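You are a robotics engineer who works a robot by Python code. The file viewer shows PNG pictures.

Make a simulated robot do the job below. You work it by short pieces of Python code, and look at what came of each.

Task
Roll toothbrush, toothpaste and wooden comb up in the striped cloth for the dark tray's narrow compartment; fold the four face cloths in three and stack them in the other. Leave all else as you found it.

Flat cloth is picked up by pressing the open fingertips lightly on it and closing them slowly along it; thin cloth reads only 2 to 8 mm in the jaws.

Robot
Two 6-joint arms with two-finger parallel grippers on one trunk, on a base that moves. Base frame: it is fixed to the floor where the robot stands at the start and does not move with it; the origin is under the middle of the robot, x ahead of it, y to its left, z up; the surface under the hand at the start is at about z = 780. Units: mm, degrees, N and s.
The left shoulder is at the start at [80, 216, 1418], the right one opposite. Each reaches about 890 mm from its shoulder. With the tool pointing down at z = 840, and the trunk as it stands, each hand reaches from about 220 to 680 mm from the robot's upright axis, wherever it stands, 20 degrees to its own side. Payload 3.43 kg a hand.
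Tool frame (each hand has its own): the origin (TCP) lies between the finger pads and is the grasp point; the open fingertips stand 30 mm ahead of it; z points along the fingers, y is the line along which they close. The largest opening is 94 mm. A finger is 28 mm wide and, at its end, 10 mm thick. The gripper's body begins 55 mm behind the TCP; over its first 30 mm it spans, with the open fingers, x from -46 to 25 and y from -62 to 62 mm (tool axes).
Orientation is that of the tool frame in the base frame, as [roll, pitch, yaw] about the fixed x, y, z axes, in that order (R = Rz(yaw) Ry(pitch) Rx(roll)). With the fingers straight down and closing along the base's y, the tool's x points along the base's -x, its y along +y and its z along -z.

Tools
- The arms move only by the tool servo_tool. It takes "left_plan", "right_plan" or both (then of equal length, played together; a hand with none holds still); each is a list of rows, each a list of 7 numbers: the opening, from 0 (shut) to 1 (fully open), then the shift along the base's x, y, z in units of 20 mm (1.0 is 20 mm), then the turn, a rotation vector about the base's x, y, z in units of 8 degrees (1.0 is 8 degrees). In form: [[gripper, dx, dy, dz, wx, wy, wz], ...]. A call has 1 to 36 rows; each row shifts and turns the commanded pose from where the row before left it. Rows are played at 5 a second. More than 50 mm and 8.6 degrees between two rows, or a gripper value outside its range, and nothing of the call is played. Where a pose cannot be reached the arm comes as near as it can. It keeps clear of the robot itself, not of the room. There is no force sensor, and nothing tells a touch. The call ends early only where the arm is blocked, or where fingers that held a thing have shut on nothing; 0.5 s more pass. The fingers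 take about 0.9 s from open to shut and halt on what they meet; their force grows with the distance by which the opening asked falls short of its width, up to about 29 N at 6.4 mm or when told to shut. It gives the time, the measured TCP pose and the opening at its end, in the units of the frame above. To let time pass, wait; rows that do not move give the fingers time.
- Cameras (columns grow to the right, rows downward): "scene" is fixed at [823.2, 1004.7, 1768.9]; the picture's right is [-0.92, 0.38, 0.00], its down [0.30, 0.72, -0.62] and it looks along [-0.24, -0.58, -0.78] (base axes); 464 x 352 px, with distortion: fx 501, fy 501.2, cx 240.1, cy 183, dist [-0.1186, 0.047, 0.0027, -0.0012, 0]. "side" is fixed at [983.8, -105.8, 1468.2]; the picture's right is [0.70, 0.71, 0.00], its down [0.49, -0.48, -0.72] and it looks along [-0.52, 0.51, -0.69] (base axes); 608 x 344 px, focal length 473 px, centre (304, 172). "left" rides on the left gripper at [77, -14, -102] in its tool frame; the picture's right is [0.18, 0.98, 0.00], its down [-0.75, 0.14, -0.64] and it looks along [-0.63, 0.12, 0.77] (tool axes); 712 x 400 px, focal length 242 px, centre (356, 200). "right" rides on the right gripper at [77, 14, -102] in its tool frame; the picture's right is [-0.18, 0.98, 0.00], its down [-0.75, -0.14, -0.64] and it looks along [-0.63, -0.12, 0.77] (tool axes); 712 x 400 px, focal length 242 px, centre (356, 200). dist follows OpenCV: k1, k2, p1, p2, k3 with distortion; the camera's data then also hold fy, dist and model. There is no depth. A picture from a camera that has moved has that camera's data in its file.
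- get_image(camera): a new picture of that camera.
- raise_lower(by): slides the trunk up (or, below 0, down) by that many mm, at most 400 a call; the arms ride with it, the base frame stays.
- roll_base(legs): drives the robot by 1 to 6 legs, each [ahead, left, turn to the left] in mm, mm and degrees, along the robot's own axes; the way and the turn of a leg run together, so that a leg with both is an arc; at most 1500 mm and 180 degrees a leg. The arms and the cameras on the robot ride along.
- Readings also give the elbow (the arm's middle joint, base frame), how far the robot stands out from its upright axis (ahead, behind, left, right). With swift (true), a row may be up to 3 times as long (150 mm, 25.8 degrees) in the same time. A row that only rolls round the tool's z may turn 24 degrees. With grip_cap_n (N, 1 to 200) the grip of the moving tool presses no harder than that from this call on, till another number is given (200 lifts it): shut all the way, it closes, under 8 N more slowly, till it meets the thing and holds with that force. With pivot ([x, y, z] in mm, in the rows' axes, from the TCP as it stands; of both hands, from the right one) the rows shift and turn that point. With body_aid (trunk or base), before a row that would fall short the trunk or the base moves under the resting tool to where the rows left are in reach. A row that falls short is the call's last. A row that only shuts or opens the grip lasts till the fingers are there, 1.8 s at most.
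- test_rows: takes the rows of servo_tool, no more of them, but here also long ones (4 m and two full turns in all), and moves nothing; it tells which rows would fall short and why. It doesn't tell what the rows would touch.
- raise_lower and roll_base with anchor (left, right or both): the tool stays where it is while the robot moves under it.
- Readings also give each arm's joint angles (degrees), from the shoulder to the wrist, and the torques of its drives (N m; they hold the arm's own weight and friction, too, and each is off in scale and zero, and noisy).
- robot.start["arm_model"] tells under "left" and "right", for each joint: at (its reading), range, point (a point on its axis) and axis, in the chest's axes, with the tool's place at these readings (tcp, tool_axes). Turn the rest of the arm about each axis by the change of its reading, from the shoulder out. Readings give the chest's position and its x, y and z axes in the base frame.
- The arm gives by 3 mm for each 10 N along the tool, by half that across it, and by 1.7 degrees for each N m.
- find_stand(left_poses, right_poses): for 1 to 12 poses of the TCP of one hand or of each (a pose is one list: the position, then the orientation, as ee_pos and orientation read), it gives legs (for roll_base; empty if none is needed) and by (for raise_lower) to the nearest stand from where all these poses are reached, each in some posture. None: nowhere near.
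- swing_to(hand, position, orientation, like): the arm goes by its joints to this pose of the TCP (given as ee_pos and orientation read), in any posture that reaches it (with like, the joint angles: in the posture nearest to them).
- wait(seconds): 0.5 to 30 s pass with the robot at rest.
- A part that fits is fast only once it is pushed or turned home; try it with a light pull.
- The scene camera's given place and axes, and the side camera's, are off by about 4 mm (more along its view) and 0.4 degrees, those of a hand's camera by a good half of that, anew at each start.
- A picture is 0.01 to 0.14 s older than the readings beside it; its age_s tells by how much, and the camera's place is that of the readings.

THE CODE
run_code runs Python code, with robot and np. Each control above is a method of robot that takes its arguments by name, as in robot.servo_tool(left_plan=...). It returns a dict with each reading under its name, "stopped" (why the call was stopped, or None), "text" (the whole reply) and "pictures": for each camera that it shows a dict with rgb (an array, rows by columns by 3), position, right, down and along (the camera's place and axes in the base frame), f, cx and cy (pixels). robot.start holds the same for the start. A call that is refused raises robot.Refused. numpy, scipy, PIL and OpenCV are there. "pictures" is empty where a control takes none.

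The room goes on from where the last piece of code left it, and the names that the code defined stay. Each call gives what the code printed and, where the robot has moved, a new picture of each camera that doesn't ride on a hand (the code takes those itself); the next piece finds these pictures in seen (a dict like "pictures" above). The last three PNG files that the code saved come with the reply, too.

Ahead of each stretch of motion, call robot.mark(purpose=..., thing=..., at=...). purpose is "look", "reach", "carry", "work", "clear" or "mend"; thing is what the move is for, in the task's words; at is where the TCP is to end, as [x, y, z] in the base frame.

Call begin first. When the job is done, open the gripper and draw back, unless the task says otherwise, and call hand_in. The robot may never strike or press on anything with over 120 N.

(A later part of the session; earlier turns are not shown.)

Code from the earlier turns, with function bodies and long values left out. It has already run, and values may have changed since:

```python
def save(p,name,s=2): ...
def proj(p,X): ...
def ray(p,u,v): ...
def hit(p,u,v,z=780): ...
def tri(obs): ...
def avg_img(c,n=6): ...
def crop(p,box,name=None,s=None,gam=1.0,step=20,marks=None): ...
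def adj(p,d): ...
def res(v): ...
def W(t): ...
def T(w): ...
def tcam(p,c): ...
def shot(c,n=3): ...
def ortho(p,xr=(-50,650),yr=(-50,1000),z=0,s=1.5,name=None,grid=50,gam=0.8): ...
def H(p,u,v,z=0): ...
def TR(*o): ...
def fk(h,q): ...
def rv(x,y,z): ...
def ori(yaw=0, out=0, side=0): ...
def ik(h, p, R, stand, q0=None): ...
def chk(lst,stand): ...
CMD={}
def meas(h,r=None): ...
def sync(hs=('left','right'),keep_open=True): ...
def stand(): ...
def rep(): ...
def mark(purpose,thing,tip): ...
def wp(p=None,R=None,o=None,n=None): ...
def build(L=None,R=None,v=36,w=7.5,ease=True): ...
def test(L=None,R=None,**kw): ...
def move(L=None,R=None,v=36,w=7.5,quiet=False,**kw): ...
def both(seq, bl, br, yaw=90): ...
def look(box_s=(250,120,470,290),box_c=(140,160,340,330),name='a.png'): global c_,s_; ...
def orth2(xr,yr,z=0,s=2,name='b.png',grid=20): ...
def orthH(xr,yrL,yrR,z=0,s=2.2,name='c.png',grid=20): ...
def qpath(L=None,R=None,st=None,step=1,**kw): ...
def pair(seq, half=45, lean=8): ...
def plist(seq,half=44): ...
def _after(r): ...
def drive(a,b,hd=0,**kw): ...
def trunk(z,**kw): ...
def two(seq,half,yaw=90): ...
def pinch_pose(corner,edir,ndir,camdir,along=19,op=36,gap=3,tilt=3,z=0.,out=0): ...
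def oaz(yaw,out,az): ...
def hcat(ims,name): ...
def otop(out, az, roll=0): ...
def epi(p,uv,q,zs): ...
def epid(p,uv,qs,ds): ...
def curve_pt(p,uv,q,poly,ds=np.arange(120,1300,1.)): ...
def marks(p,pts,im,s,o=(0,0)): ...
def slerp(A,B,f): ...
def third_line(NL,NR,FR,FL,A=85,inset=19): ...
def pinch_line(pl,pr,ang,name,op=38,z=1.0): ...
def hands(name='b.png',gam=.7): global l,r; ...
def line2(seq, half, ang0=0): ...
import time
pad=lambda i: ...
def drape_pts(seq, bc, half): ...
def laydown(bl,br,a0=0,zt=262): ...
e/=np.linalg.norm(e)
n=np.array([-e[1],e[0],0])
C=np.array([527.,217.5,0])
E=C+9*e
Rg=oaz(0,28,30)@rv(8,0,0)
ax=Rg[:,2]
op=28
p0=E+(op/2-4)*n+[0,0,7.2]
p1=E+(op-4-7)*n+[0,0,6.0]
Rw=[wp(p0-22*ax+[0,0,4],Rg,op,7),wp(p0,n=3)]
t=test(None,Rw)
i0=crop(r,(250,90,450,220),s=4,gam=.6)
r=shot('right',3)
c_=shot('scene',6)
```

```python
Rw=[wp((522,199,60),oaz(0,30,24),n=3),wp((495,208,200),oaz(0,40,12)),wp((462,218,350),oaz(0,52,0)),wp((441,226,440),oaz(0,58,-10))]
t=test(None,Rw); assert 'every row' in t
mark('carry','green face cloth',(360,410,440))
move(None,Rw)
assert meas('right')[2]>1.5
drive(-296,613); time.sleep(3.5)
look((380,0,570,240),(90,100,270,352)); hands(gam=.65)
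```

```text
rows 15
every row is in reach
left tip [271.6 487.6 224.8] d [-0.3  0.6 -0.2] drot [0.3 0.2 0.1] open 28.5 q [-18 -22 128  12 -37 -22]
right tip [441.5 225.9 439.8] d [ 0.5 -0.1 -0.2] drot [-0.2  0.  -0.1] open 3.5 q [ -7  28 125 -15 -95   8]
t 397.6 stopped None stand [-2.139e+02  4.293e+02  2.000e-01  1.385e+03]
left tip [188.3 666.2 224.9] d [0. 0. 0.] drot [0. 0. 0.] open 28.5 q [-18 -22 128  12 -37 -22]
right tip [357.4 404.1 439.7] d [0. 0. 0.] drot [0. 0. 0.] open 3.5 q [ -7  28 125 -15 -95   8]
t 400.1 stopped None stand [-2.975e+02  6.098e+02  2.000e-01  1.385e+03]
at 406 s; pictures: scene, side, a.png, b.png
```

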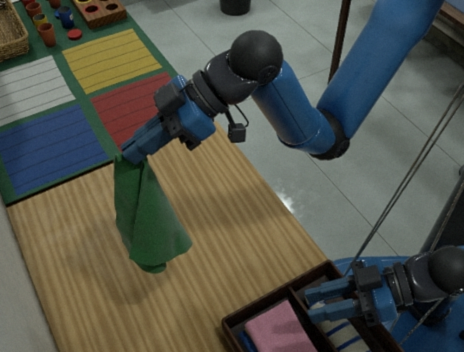

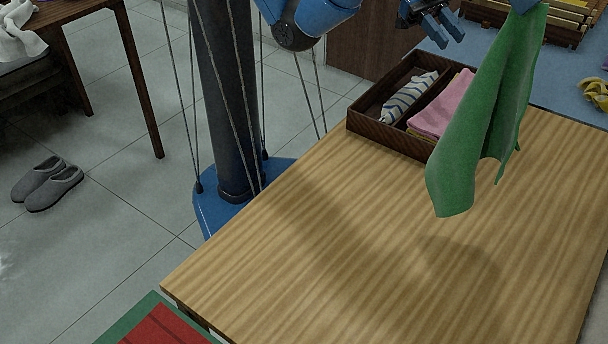

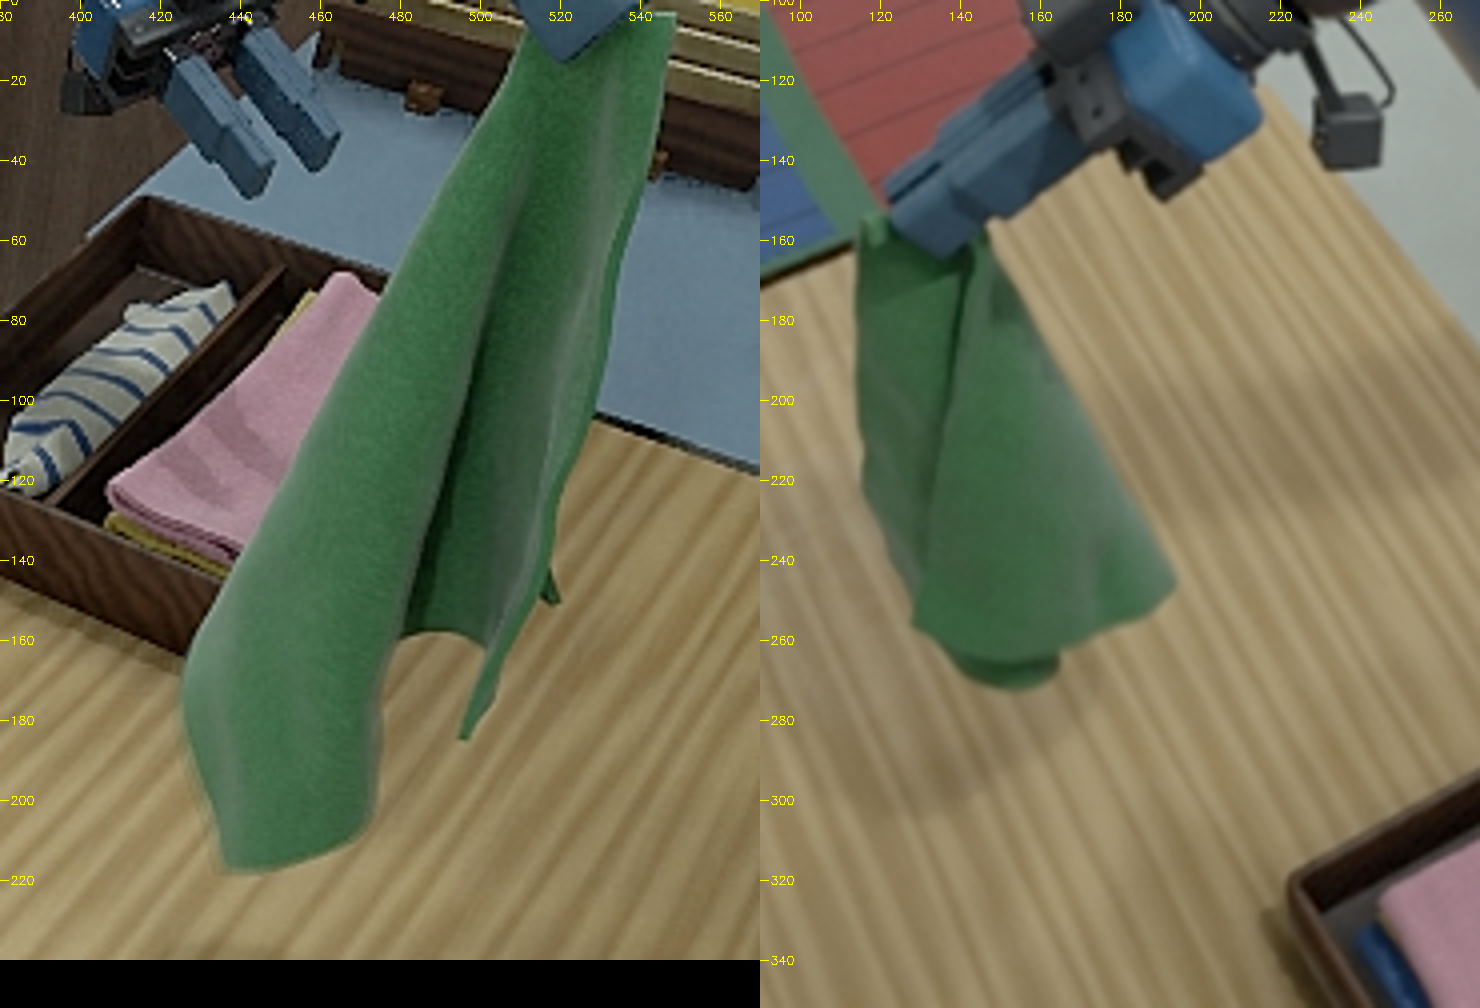

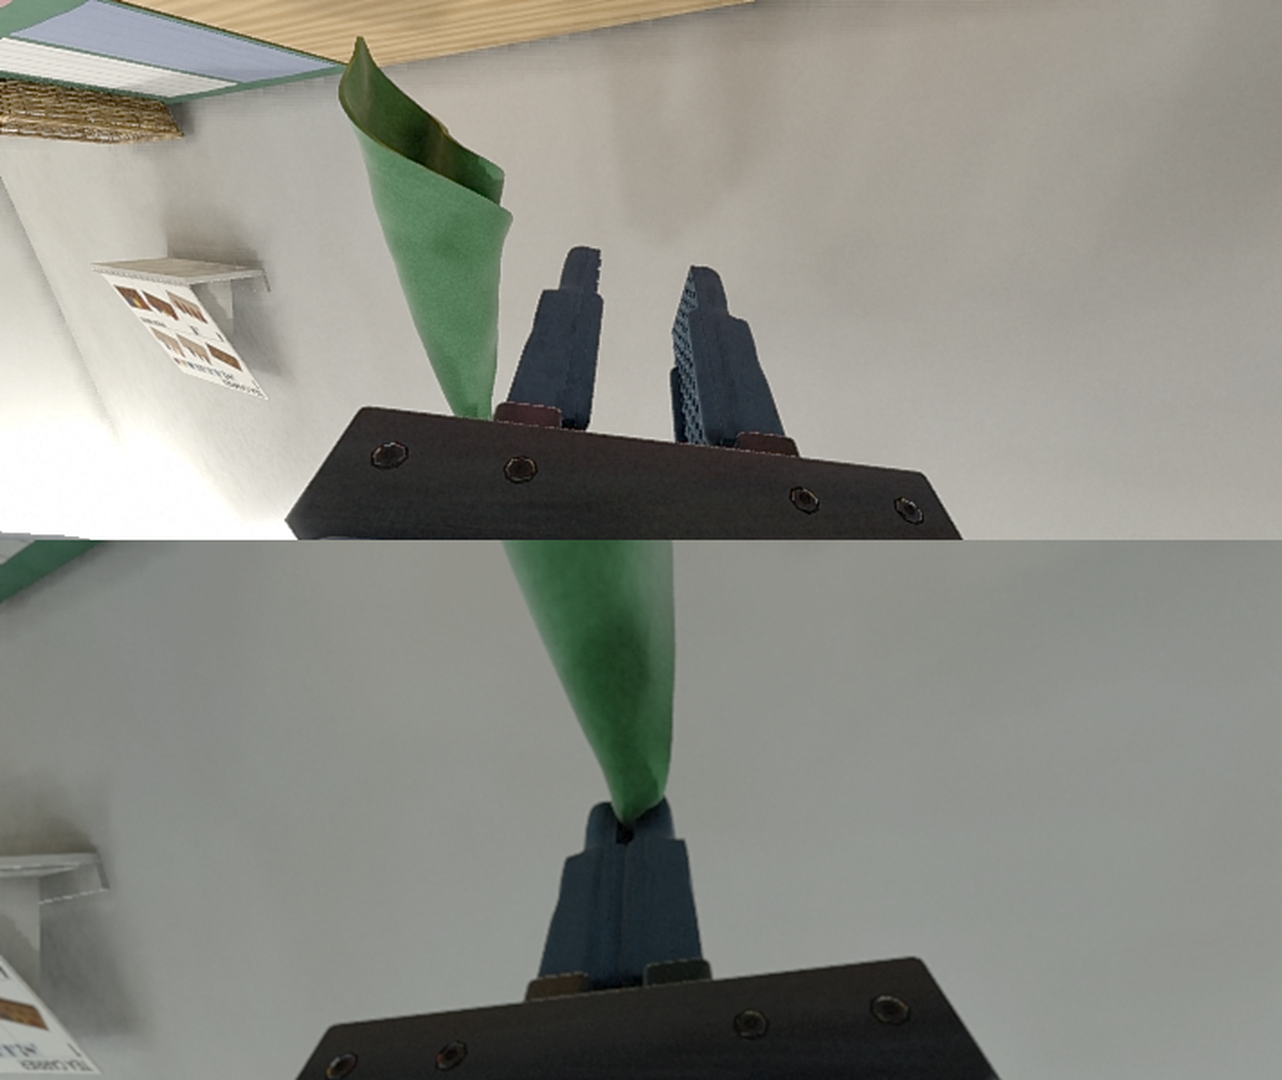

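```python
l=shot('left',4);s_=shot('side',6);c_=shot('scene',6)
print('X1',TR((s_,519,151),(c_,128,256),(l,284,119)))
print('X2',curve_pt(s_,(496,185),c_,[(116,220),(120,235),(128,250),(135,262)]))
print('bottom',TR((s_,437,218),(l,200,21)))
polyH=[(128,256),(135,261),(145,265),(160,265),(178,257),(188,253),(194,246)]
for uv in [(284,119),(275,113),(262,106),(245,98),(225,87),(205,75),(190,58)]: print(curve_pt(l,uv,c_,polyH))
polyE=[(128,256),(131,235),(135,210),(139,180),(143,165)]
for uv in [(519,151),(517,142),(520,120),(528,95)]: print('e',curve_pt(s_,uv,c_,polyE))
hcat([crop(l,(180,10,300,150),s=6,gam=.7,step=10),crop(c_,(105,150,205,280),s=7,gam=.55,step=10)],'a.png')
```

```text
X1 (array([404.8, 420.1, 213.3]), array([3.2, 4.6, 5.7]))
X2 (array([395.8, 378.4, 172.1]), np.float64(0.3))
bottom (array([330.6, 350.4,  74.8]), array([0., 0.]))
(array([389.6, 437. , 207.9]), np.float64(0.0))
(array([402.1, 407.3, 198.5]), np.float64(0.1))
(array([332.8, 447.7, 189. ]), np.float64(0.1))
(array([307.8, 443.7, 179.6]), np.float64(0.1))
(array([288.7, 432.3, 167.3]), np.float64(0.1))
(array([275. , 417.1, 154.5]), np.float64(2.8))
(array([268.6, 404.5, 136.2]), np.float64(4.1))
e (array([403.8, 417.3, 219. ]), np.float64(0.1))
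e (array([396.8, 413. , 236.2]), np.float64(0.1))
e (array([388.7, 417. , 271.4]), np.float64(0.2))
e (array([384.9, 428.5, 307.2]), np.float64(0.2))
at 408 s; pictures: a.png
```

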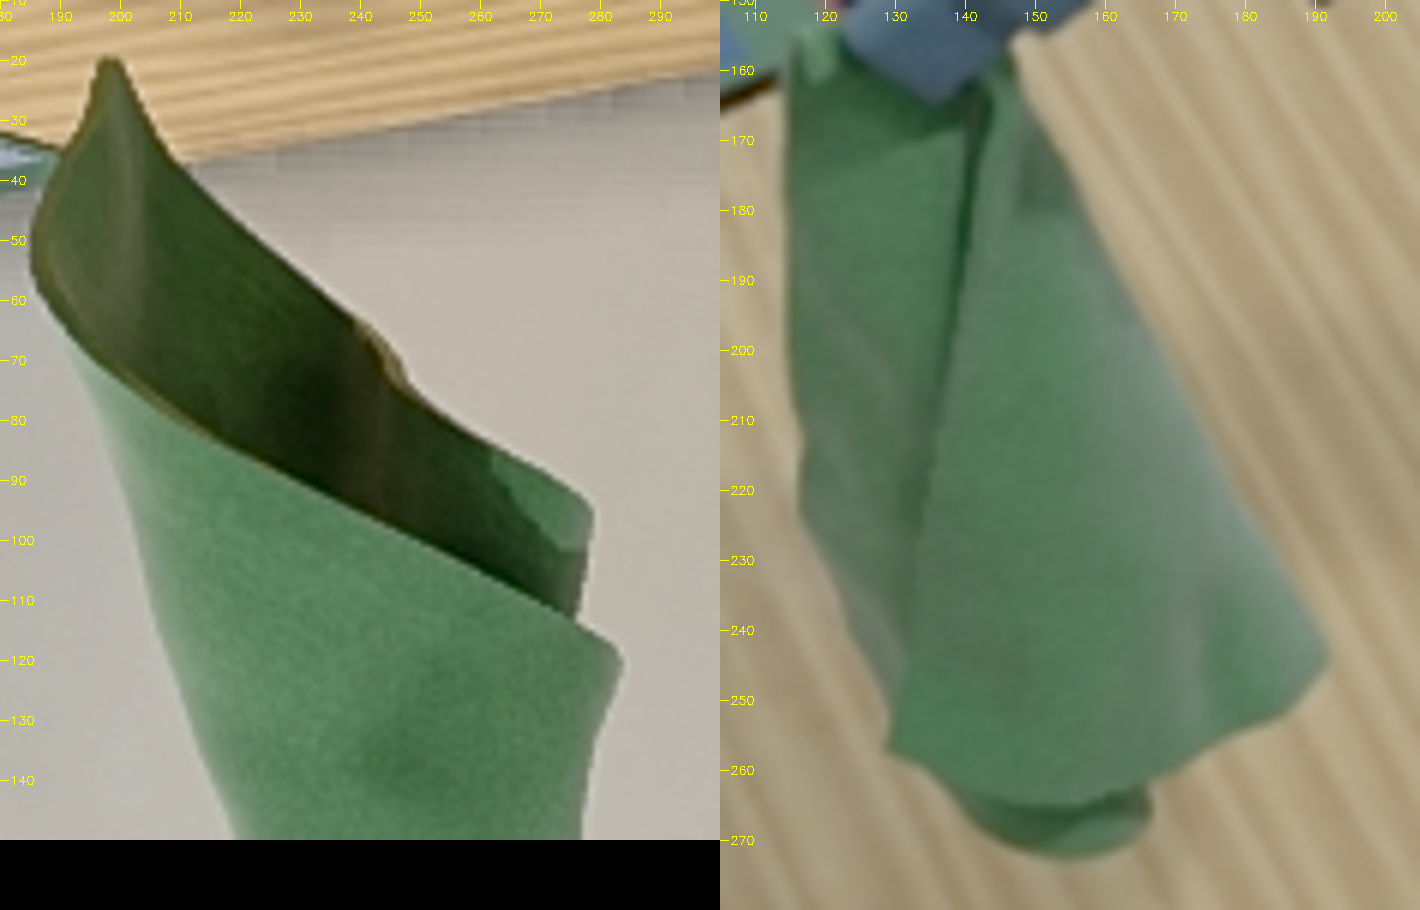

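```python
print(meas('left')[0]-CMD['left'][0])
Rw=[wp((360,410,440),oaz(45,58,28),n=9),wp((362,415,438),oaz(95,58,62),n=9)]
Lw=[wp((215,610,230),oaz(-5,72,-40),32),wp((250,545,235),oaz(0,75,-55),36)]
t=test(Lw,Rw); qpath(Lw,Rw); assert 'every row' in t
mark('work','green face cloth',(362,415,438))
move(Lw,Rw); time.sleep(3.5)
look((380,0,580,250),(90,100,270,352)); hands(gam=.65)
```

```text
[0. 0. 0.]
rows 20
every row is in reach
left maxerr 0.0 at 4 qmin [-17 -21 106  15 -50 -53] qmax [-15   0 127  53 -37 -24]
right maxerr 0.0 at 17 qmin [  -5   25   96  -10 -107 -139] qmax [ 18  41 127  60 -90   1]
left tip [250.3 545.4 234.5] d [ 0.3  0.4 -0.5] drot [ 0.1 -0.1  0.1] open 34.3 q [-16   0 107  53 -50 -53]
right tip [362.2 415.4 437.5] d [ 0.2  0.4 -0.5] drot [0.  0.  0.1] open 3.5 q [  18   41   96   60 -106 -140]
t 412.8 stopped None stand [-2.971e+02  6.090e+02  2.000e-01  1.385e+03]
at 414 s; pictures: scene, side, a.png, b.png
```

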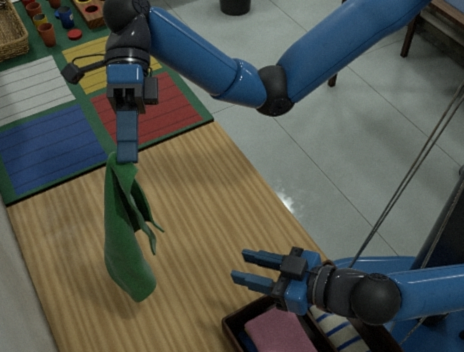

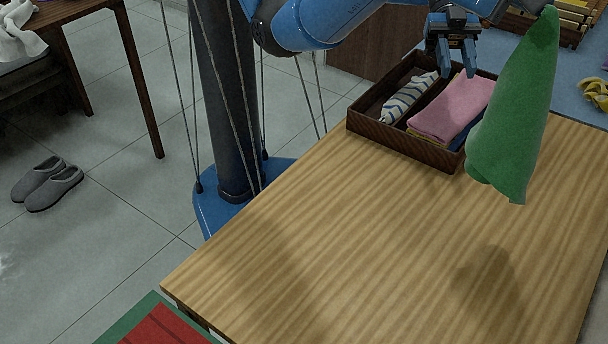

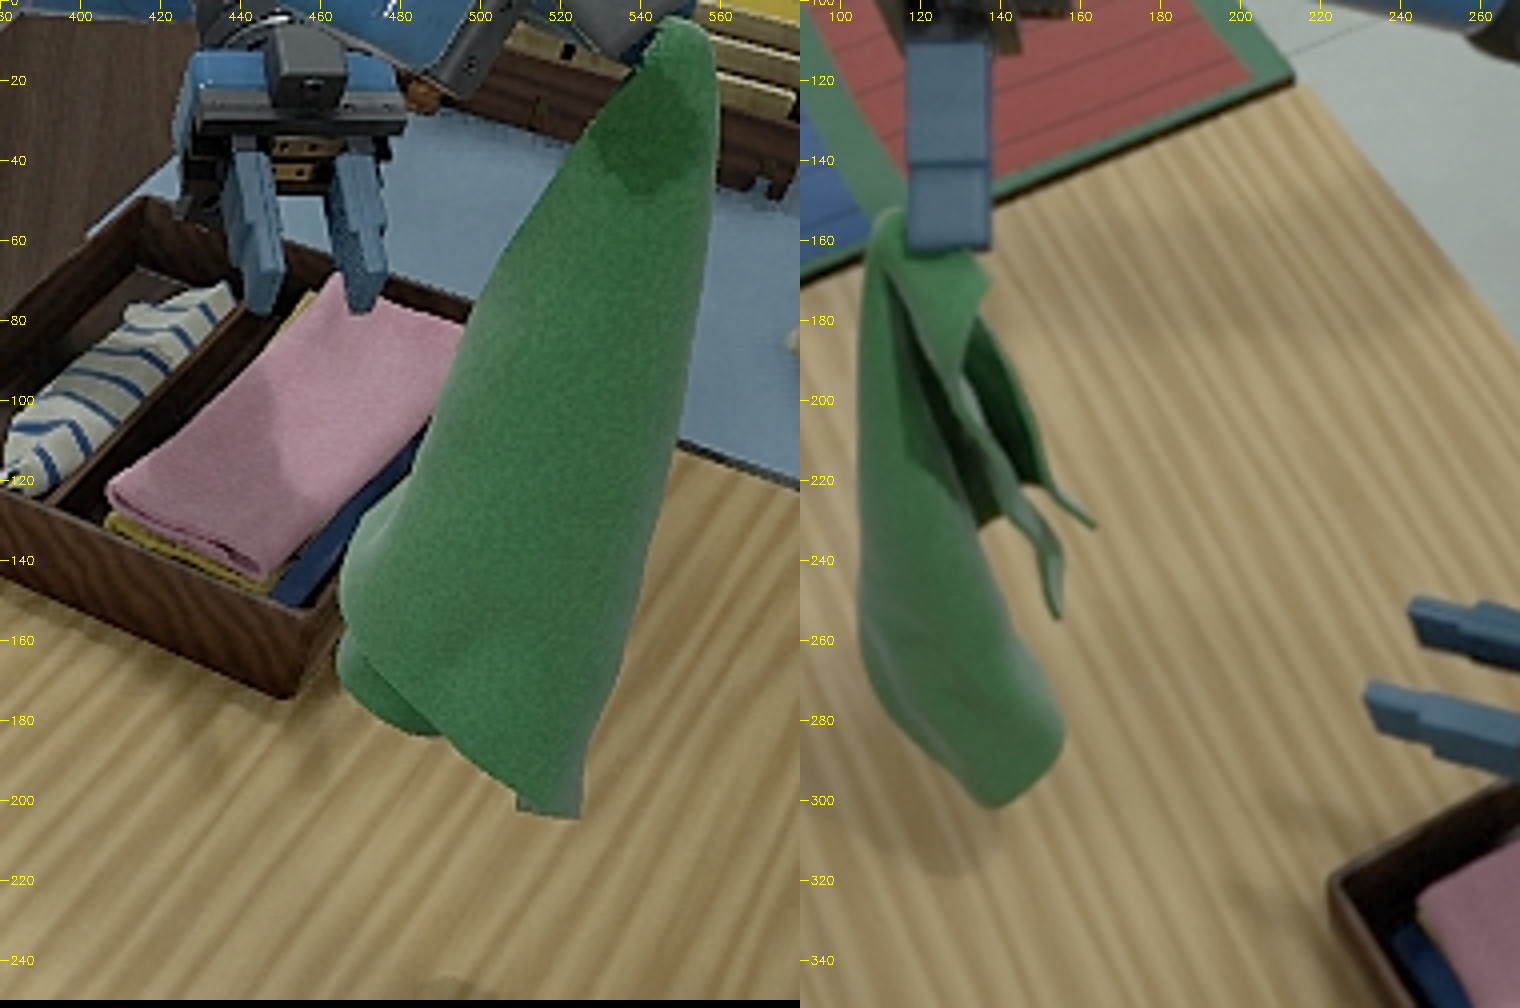

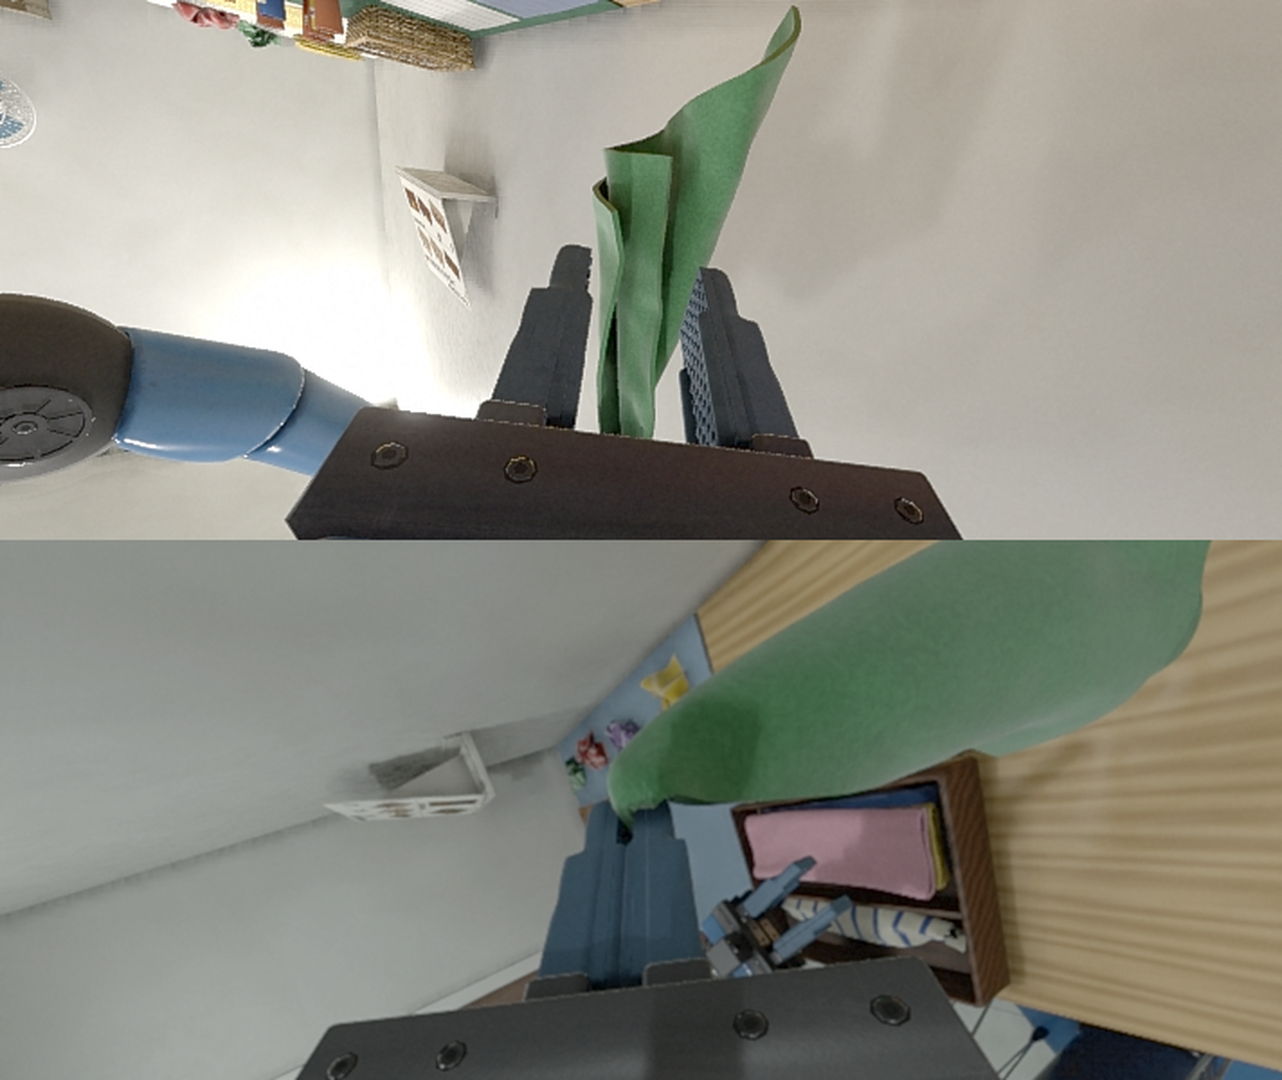

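```python
time.sleep(1); l=shot('left',4);c_=shot('scene',8)
hcat([crop(l,(315,55,405,190),s=8,gam=.8,step=10),crop(c_,(110,170,175,265),s=11,gam=.55,step=10)],'a.png')
```

```text
at 414 s; pictures: a.png
```

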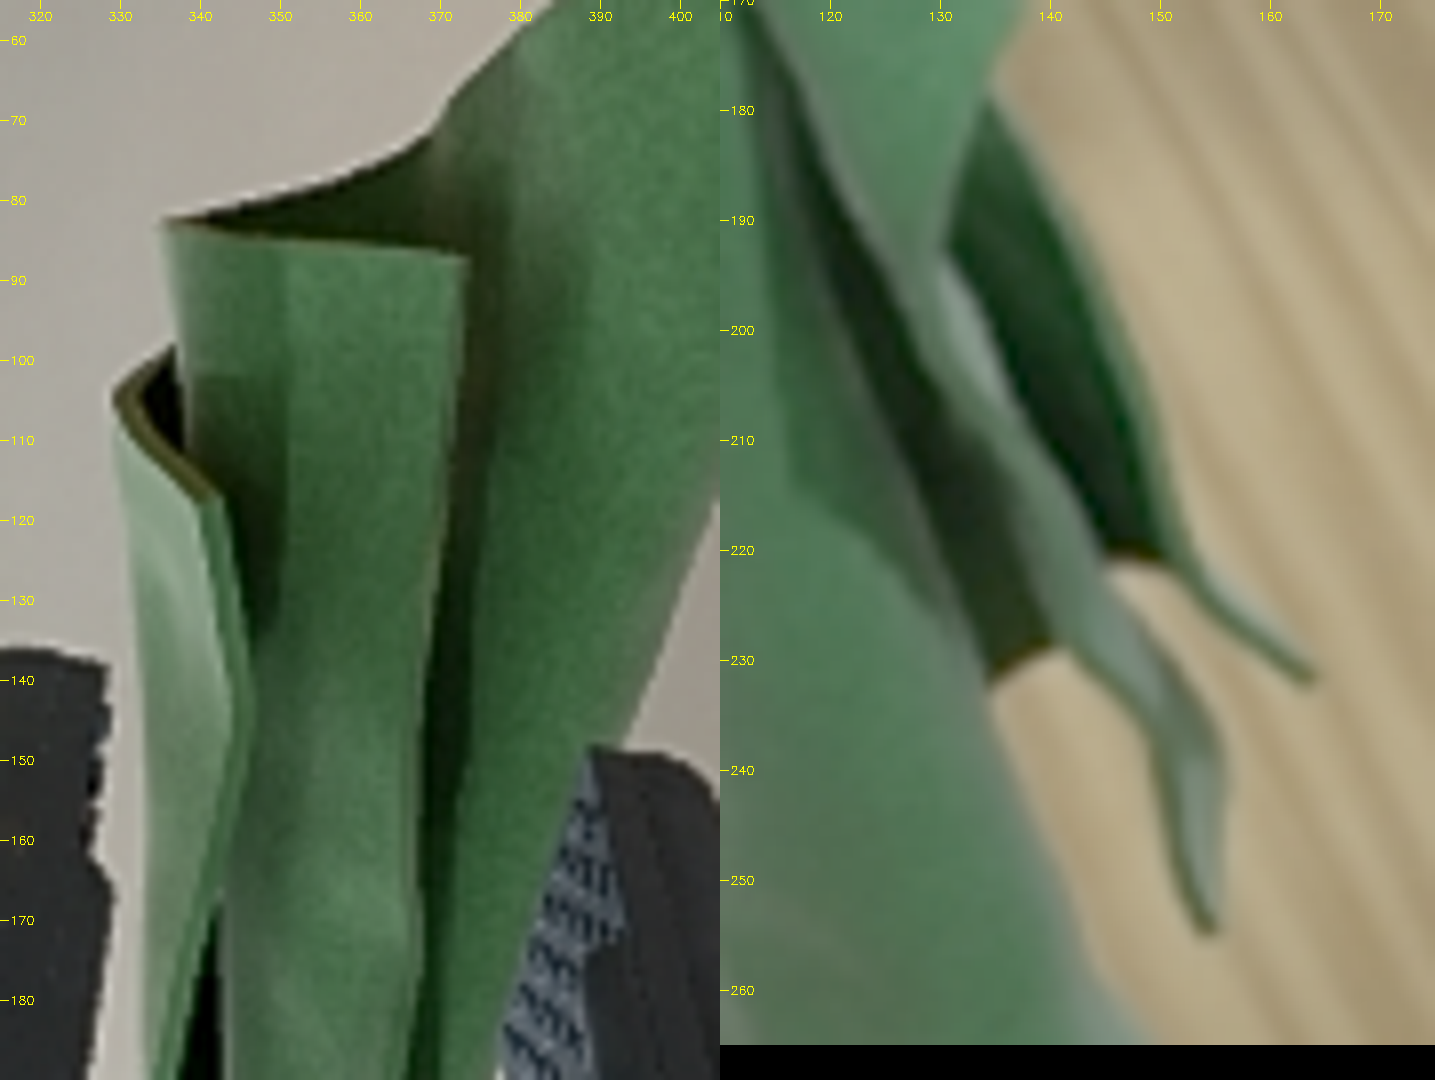

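```python
print('X1',TR((l,341.5,117),(c_,164,232)),'X2',TR((l,373,87),(c_,154.5,255)))
p1h=[(164,232),(159,227),(154,222),(151,218)]
for uv in [(338,114),(333,109),(330,104)]: print('X1 hem',curve_pt(l,uv,c_,p1h))
p1e=[(164,232),(157,227),(152,222),(148,212),(143,198),(136,182)]
for uv in [(344,128),(345.5,142),(344,158),(339,175)]: print('X1 edge',curve_pt(l,uv,c_,p1e))
p2h=[(154.5,255),(155.5,247),(156,239),(153,232),(147,225),(143,219)]
for uv in [(365,86),(355,85),(345,84),(337,82)]: print('X2 hem',curve_pt(l,uv,c_,p2h))
p2e=[(154,255),(151,248),(149,238),(141,229),(137,219),(131,207),(126,195)]
for uv in [(372.5,97),(371.5,110),(370,125),(368.5,145),(367,170)]: print('X2 edge',curve_pt(l,uv,c_,p2e))
```

```text
X1 (array([329.2, 411.5, 228.6]), array([0.2, 0.2])) X2 (array([359.2, 423.2, 190.2]), array([0.3, 0.3]))
X1 hem (array([330.7, 401.6, 226.7]), np.float64(0.1))
X1 hem (array([332.5, 386.7, 223.3]), np.float64(0.1))
X1 hem (array([333.3, 377.2, 218.7]), np.float64(0.1))
X1 edge (array([332.8, 415.2, 240.4]), np.float64(0.1))
X1 edge (array([341.8, 410.7, 258.5]), np.float64(0.1))
X1 edge (array([346.4, 406.8, 281. ]), np.float64(0.0))
X1 edge (array([347.7, 399.9, 308. ]), np.float64(0.1))
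X2 hem (array([354.2, 414.9, 190.7]), np.float64(0.1))
X2 hem (array([347.4, 404.4, 191.6]), np.float64(0.1))
X2 hem (array([341.9, 391.6, 192.6]), np.float64(0.0))
X2 hem (array([340.4, 376. , 192. ]), np.float64(0.0))
X2 edge (array([360.6, 424.4, 200.8]), np.float64(0.1))
X2 edge (array([362.1, 425.3, 215.2]), np.float64(0.1))
X2 edge (array([362.9, 426.8, 232.6]), np.float64(0.2))
X2 edge (array([363.2, 430.9, 256.5]), np.float64(0.2))
X2 edge (array([371.1, 429.1, 291.3]), np.float64(0.1))
at 414 s; pictures: none, as the robot has not moved
```

```python
print([H(c_,u,v,207)[:2] for u,v in [(128,218),(134,232),(140,248),(146,262)]])
az=-80; Rl=oaz(0,77,az); E=np.array([361.2,424.8,207.]); lf=rv(0,0,az)@np.array([0,1.,0])
gl=E+18*Rl[:,2]-9*lf
print(gl,[np.round(gl+k*lf,0) for k in (17,27,-17,-27)])
Lw=[wp(gl-55*Rl[:,2],Rl,34),wp(gl,n=4)]
t=test(Lw,None); qpath(Lw,None)
```

```text
[array([370.6, 333.4]), array([373.4, 368.6]), array([377.9, 406.3]), array([380.5, 438.6])]
[355.38228677 405.96495691 202.95088102] [array([372., 409., 203.]), array([382., 411., 203.]), array([339., 403., 203.]), array([329., 401., 203.])]
rows 8
every row is in reach
left maxerr 0.0 at 6 qmin [-20   8  39  60 -65 -95] qmax [-15  40  95  81 -54 -61]
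at 414 s; pictures: scene, side
```

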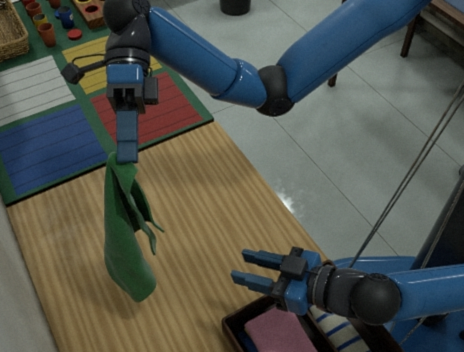

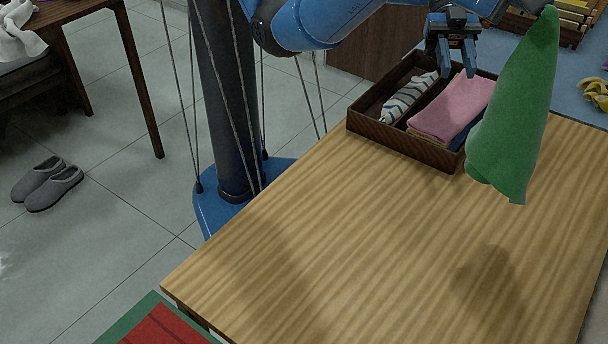

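```python
Lw[0]['o']=30
mark('reach','green face cloth',gl)
move(Lw,None); time.sleep(1.5)
l=shot('left',2);c_=shot('scene',6)
hcat([crop(l,(250,40,450,260),s=4,gam=.8,step=20),crop(c_,(100,180,200,300),s=8,gam=.6,step=10)],'a.png')
```

```text
left tip [355.6 405.7 202.8] d [ 0.2 -0.2 -0.1] drot [ 0.2 -0.  -0. ] open 31.6 q [-20  40  39  81 -59 -94]
right tip [362.7 415.  437.8] d [ 0.7 -0.  -0.2] drot [0.1 0.1 0.1] open 3.5 q [  18   41   96   60 -106 -140]
t 416.2 stopped None stand [-2.970e+02  6.087e+02  2.000e-01  1.385e+03]
at 419 s; pictures: scene, side, a.png
```

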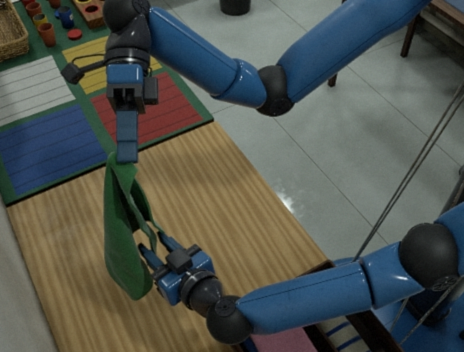

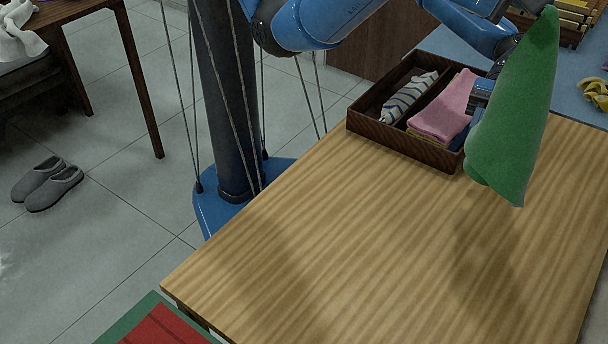

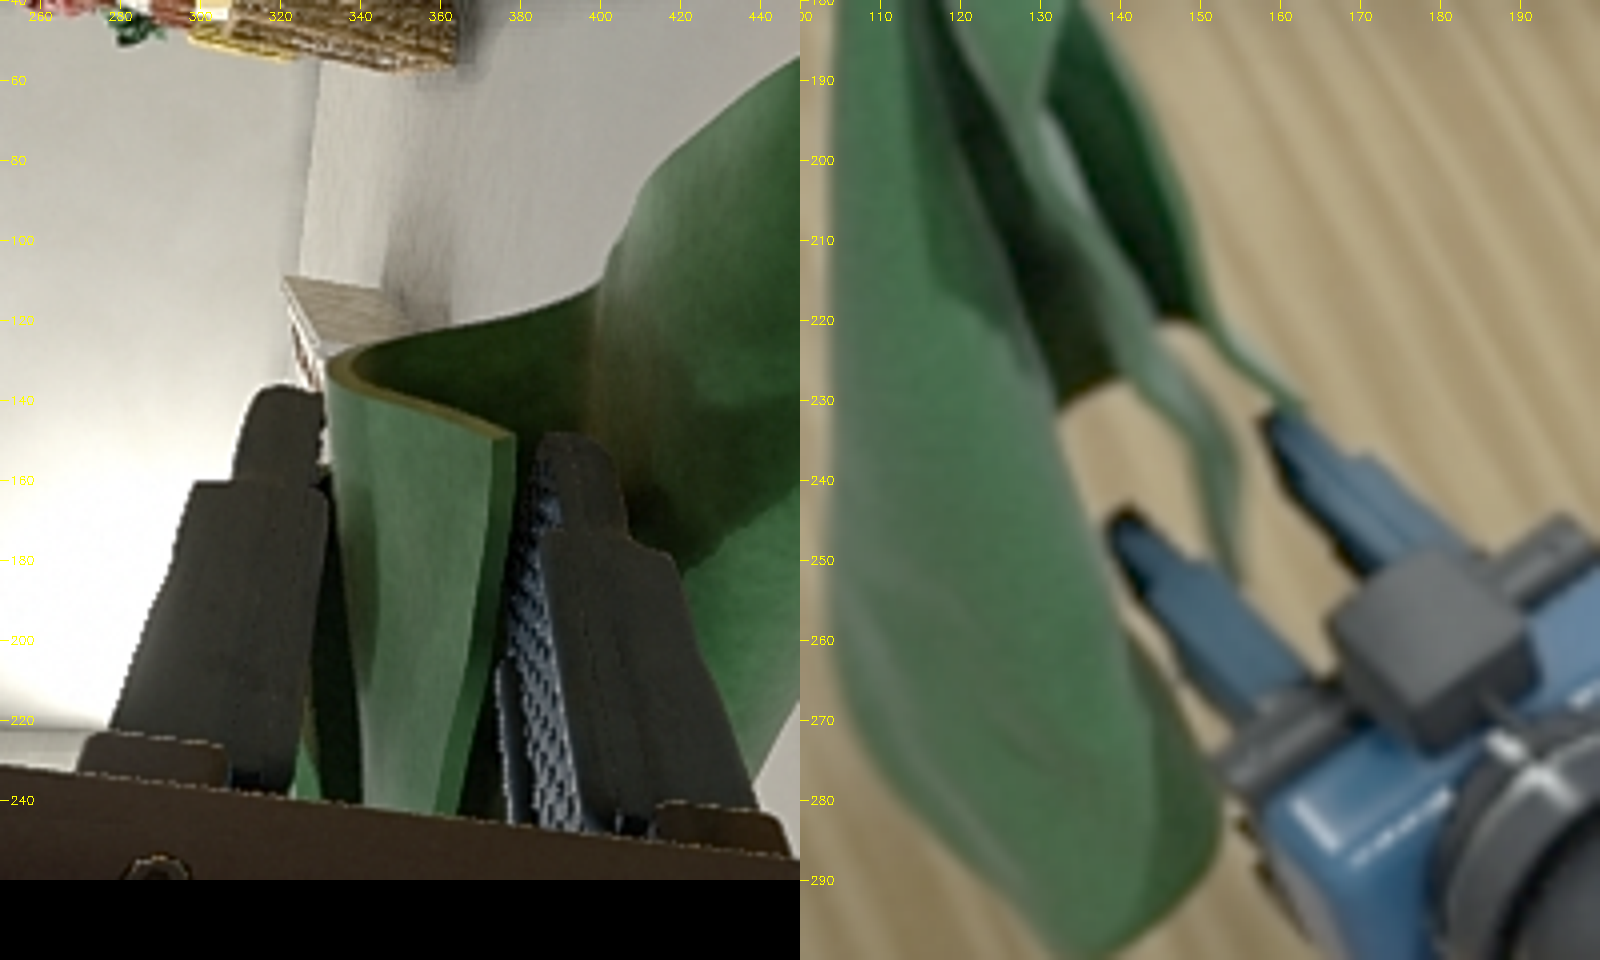

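```python
move([wp(o=0,n=1)],None,quiet=True); print(meas('left')[2])
assert 1.5<meas('left')[2]<4.5
Lw=[wp((352,440,243),oaz(-25,70,-58)),wp((353,467,293),oaz(-58,60,-28)),wp((362,474,332),ori(-90,52))]
Rw=[wp((362,370,412),oaz(93,56,42)),wp((361,300,372),oaz(92,54,20)),wp((362,250,335),ori(90,52))]
t=test(Lw,Rw); qpath(Lw,Rw); assert 'every row' in t
mark('work','green face cloth',(362,362,335))
move(Lw,Rw); time.sleep(3)
look((340,0,570,290),(70,100,260,340)); hands(gam=.6)
```

```text
3.1
rows 13
every row is in reach
left maxerr 0.0 at 6 qmin [-42  22  55 -32 -81 -87] qmax [-21  36  96  72 -48 -52]
right maxerr 0.0 at 2 qmin [  18   22   99   16 -105 -136] qmax [  22   39  114   58  -85 -104]
left tip [362.6 474.4 331.5] d [ 0.6  0.4 -0.5] drot [-0.1 -0.   0.1] open 2.7 q [-42  36  88 -32 -81 -56]
right tip [362.4 250.7 335.7] d [0.4 0.7 0.7] drot [-0.1 -0.1  0.1] open 3.5 q [  20   22  113   16  -85 -104]
t 423.5 stopped None stand [-2.971e+02  6.093e+02  2.000e-01  1.385e+03]
at 427 s; pictures: scene, side, a.png, b.png
```

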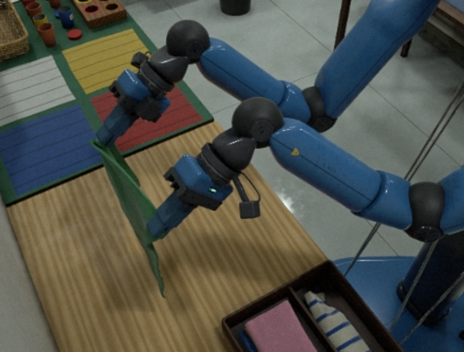

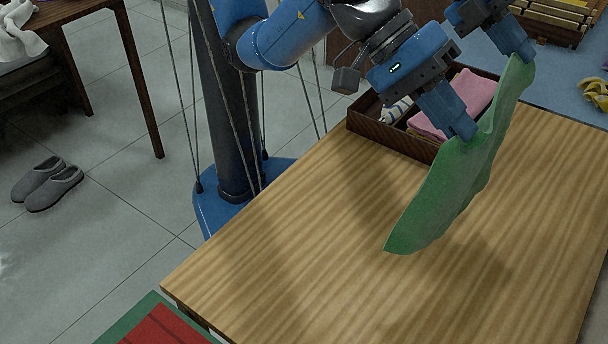

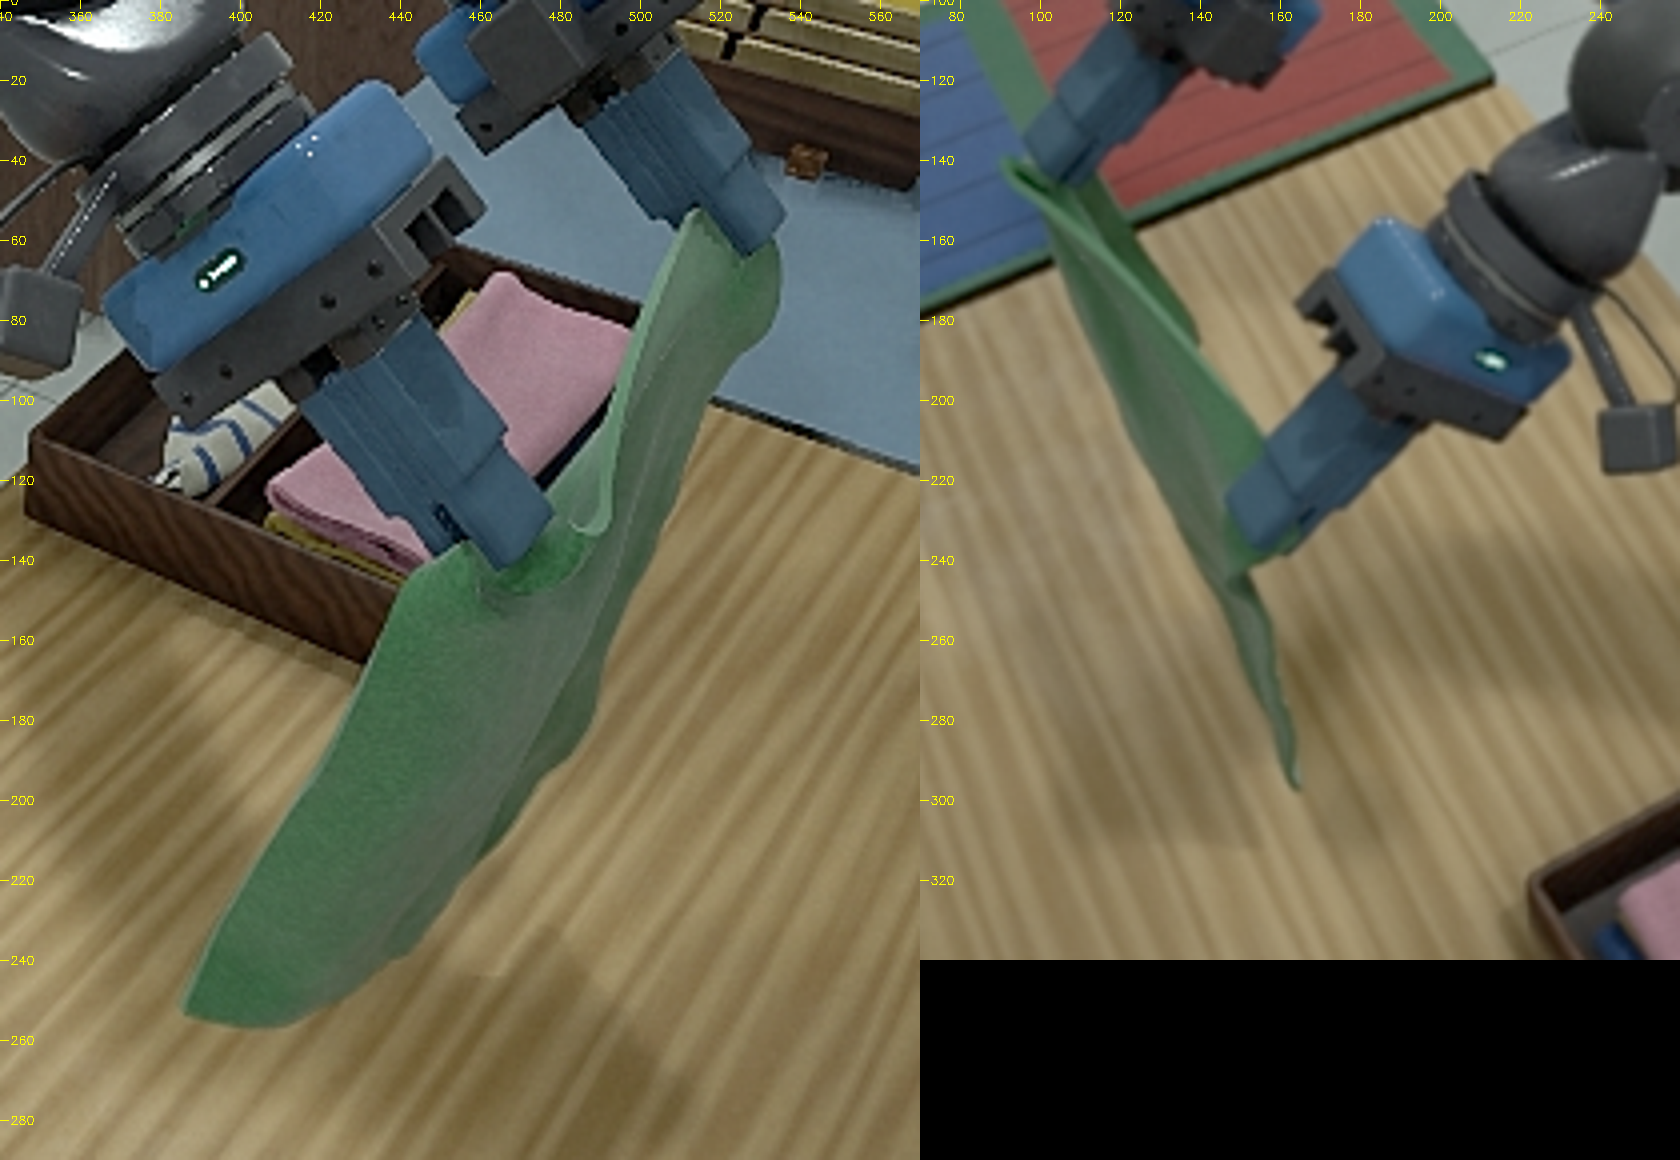

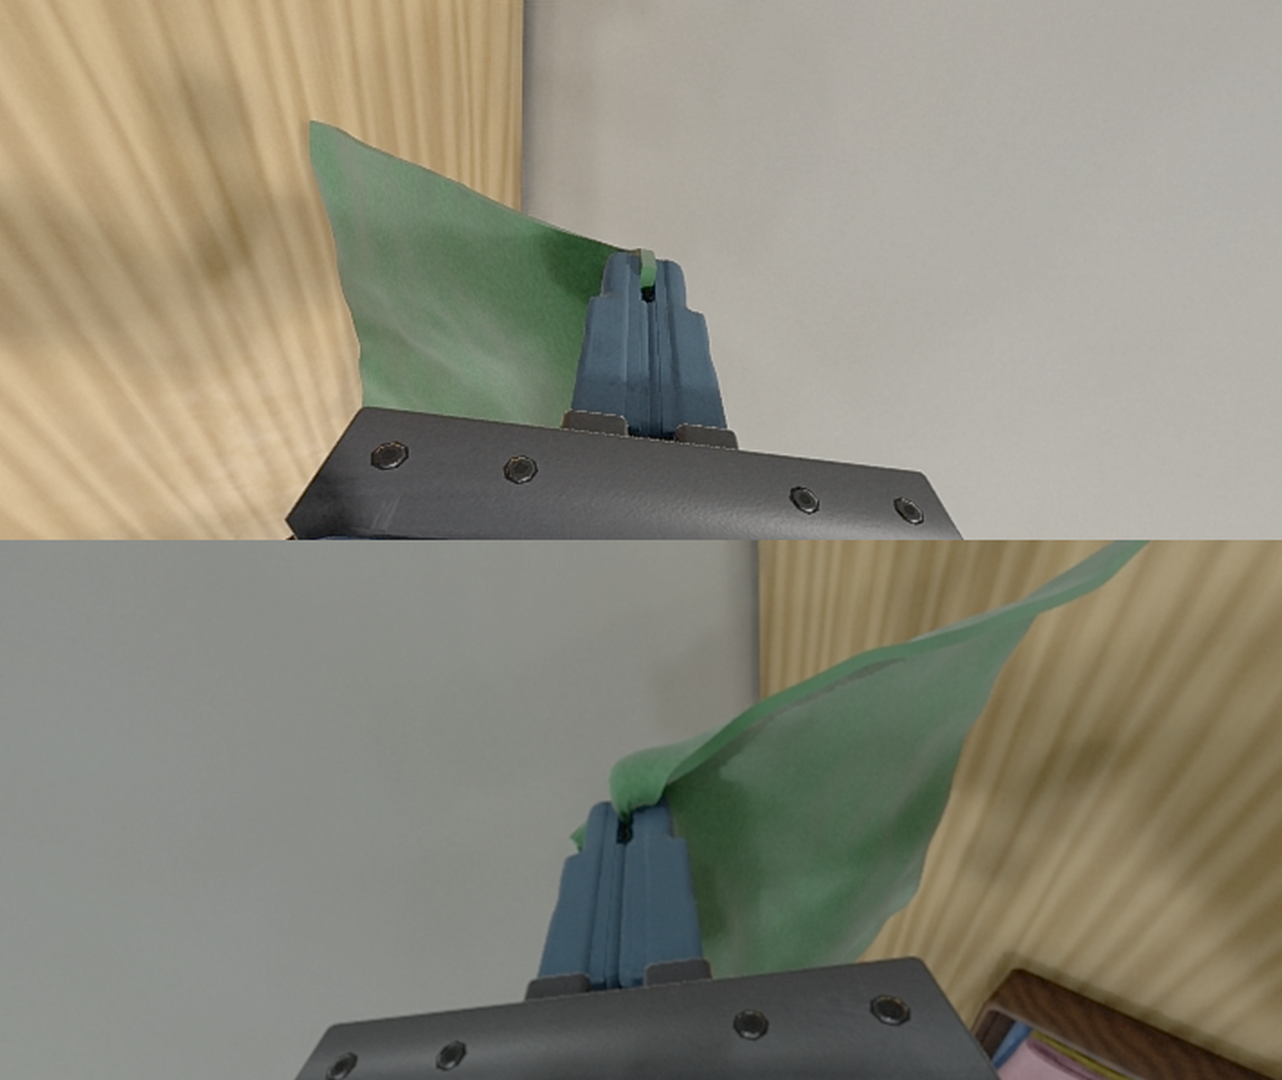

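```python
print('RB',TR((s_,386,253),(c_,139.5,187)),'LB',TR((l,173,68),(c_,164,297)))
polyB=[(386,253),(410,257),(440,239),(463,214),(483,189),(489,177)]
for uv in [(575,42),(548,80),(530,130),(510,190)]: print(curve_pt(r,uv,s_,polyB))
for uv in [(183,115),(190,155),(199,195),(201,225)]: print(curve_pt(l,uv,s_,polyB))
print('corner tip',TR((r,317,165),(s_,486,137)))
```

```text
RB (array([306.1, 202.7, 117. ]), array([2., 2.])) LB (array([367.1, 453.1,  76.1]), array([2., 2.]))
(array([339.9, 238.5, 100.2]), np.float64(0.2))
(array([352. , 271.3,  99.8]), np.float64(0.2))
(array([359.7, 332.9,  85.8]), np.float64(0.1))
(array([366.2, 435.5,  76.4]), np.float64(0.1))
(array([364. , 402.3,  74.5]), np.float64(0.3))
(array([359. , 348.4,  75.5]), np.float64(0.3))
(array([352.2, 288.9,  86.6]), np.float64(0.3))
(array([339.7, 242.5,  97.4]), np.float64(0.2))
corner tip (array([381.4, 247.7, 351.1]), array([3.1, 3.1]))
at 427 s; pictures: none, as the robot has not moved
```

```python
Ls=[(410,298,49,3),(428,264,46,3),(396,241,44,2),(342,198,41,2),(262,130,36,3),(187,68,30,3),(146,30,25,3),(127,15,22,2)]
Rs=[(410,280,49,88,3),(428,241,46,88,3),(398,218,44,90,2),(348,179,41,95,2),(273,118,36,105,3),(203,62,30,117,3),(163,28,25,127,3),(145,14,22,132,2)]
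L=[wp((a,478,z),ori(-90,o),0,n) for a,z,o,n in Ls]; R=[wp((a,247,z),ori(y,o),0,n) for a,z,o,y,n in Rs]
t=test(L,R); qpath(L,R); assert 'every row' in t
mark('work','green face cloth',(136,362,15))
move(L,R); time.sleep(1)
look((280,130,530,330),(90,170,290,352)); hands(gam=.6); orth2((80,430),(190,530),z=4,s=2.7,name='c.png')
```

```text
rows 21
every row is in reach
left maxerr 0.0 at 4 qmin [-54  12  64 -31 -79 -56] qmax [-36  43  83 -18 -70 -35]
right maxerr 0.0 at 12 qmin [  17   -7   89   11  -81 -161] qmax [  28   27  108   15  -72 -104]
left tip [128.  477.6  15.2] d [ 1.  -0.4  0.2] drot [-0.  -0.3 -0.2] open 2.7 q [-54  12  80 -18 -79 -35]
right tip [145.7 248.3  14.5] d [0.7 1.3 0.5] drot [ 0.4  0.1 -0.4] open 3.5 q [  28   -7  102   11  -76 -160]
t 431.9 stopped None stand [-2.9740e+02  6.0900e+02  2.0000e-01  1.3851e+03]
at 432 s; pictures: scene, side, a.png, b.png, c.png
```

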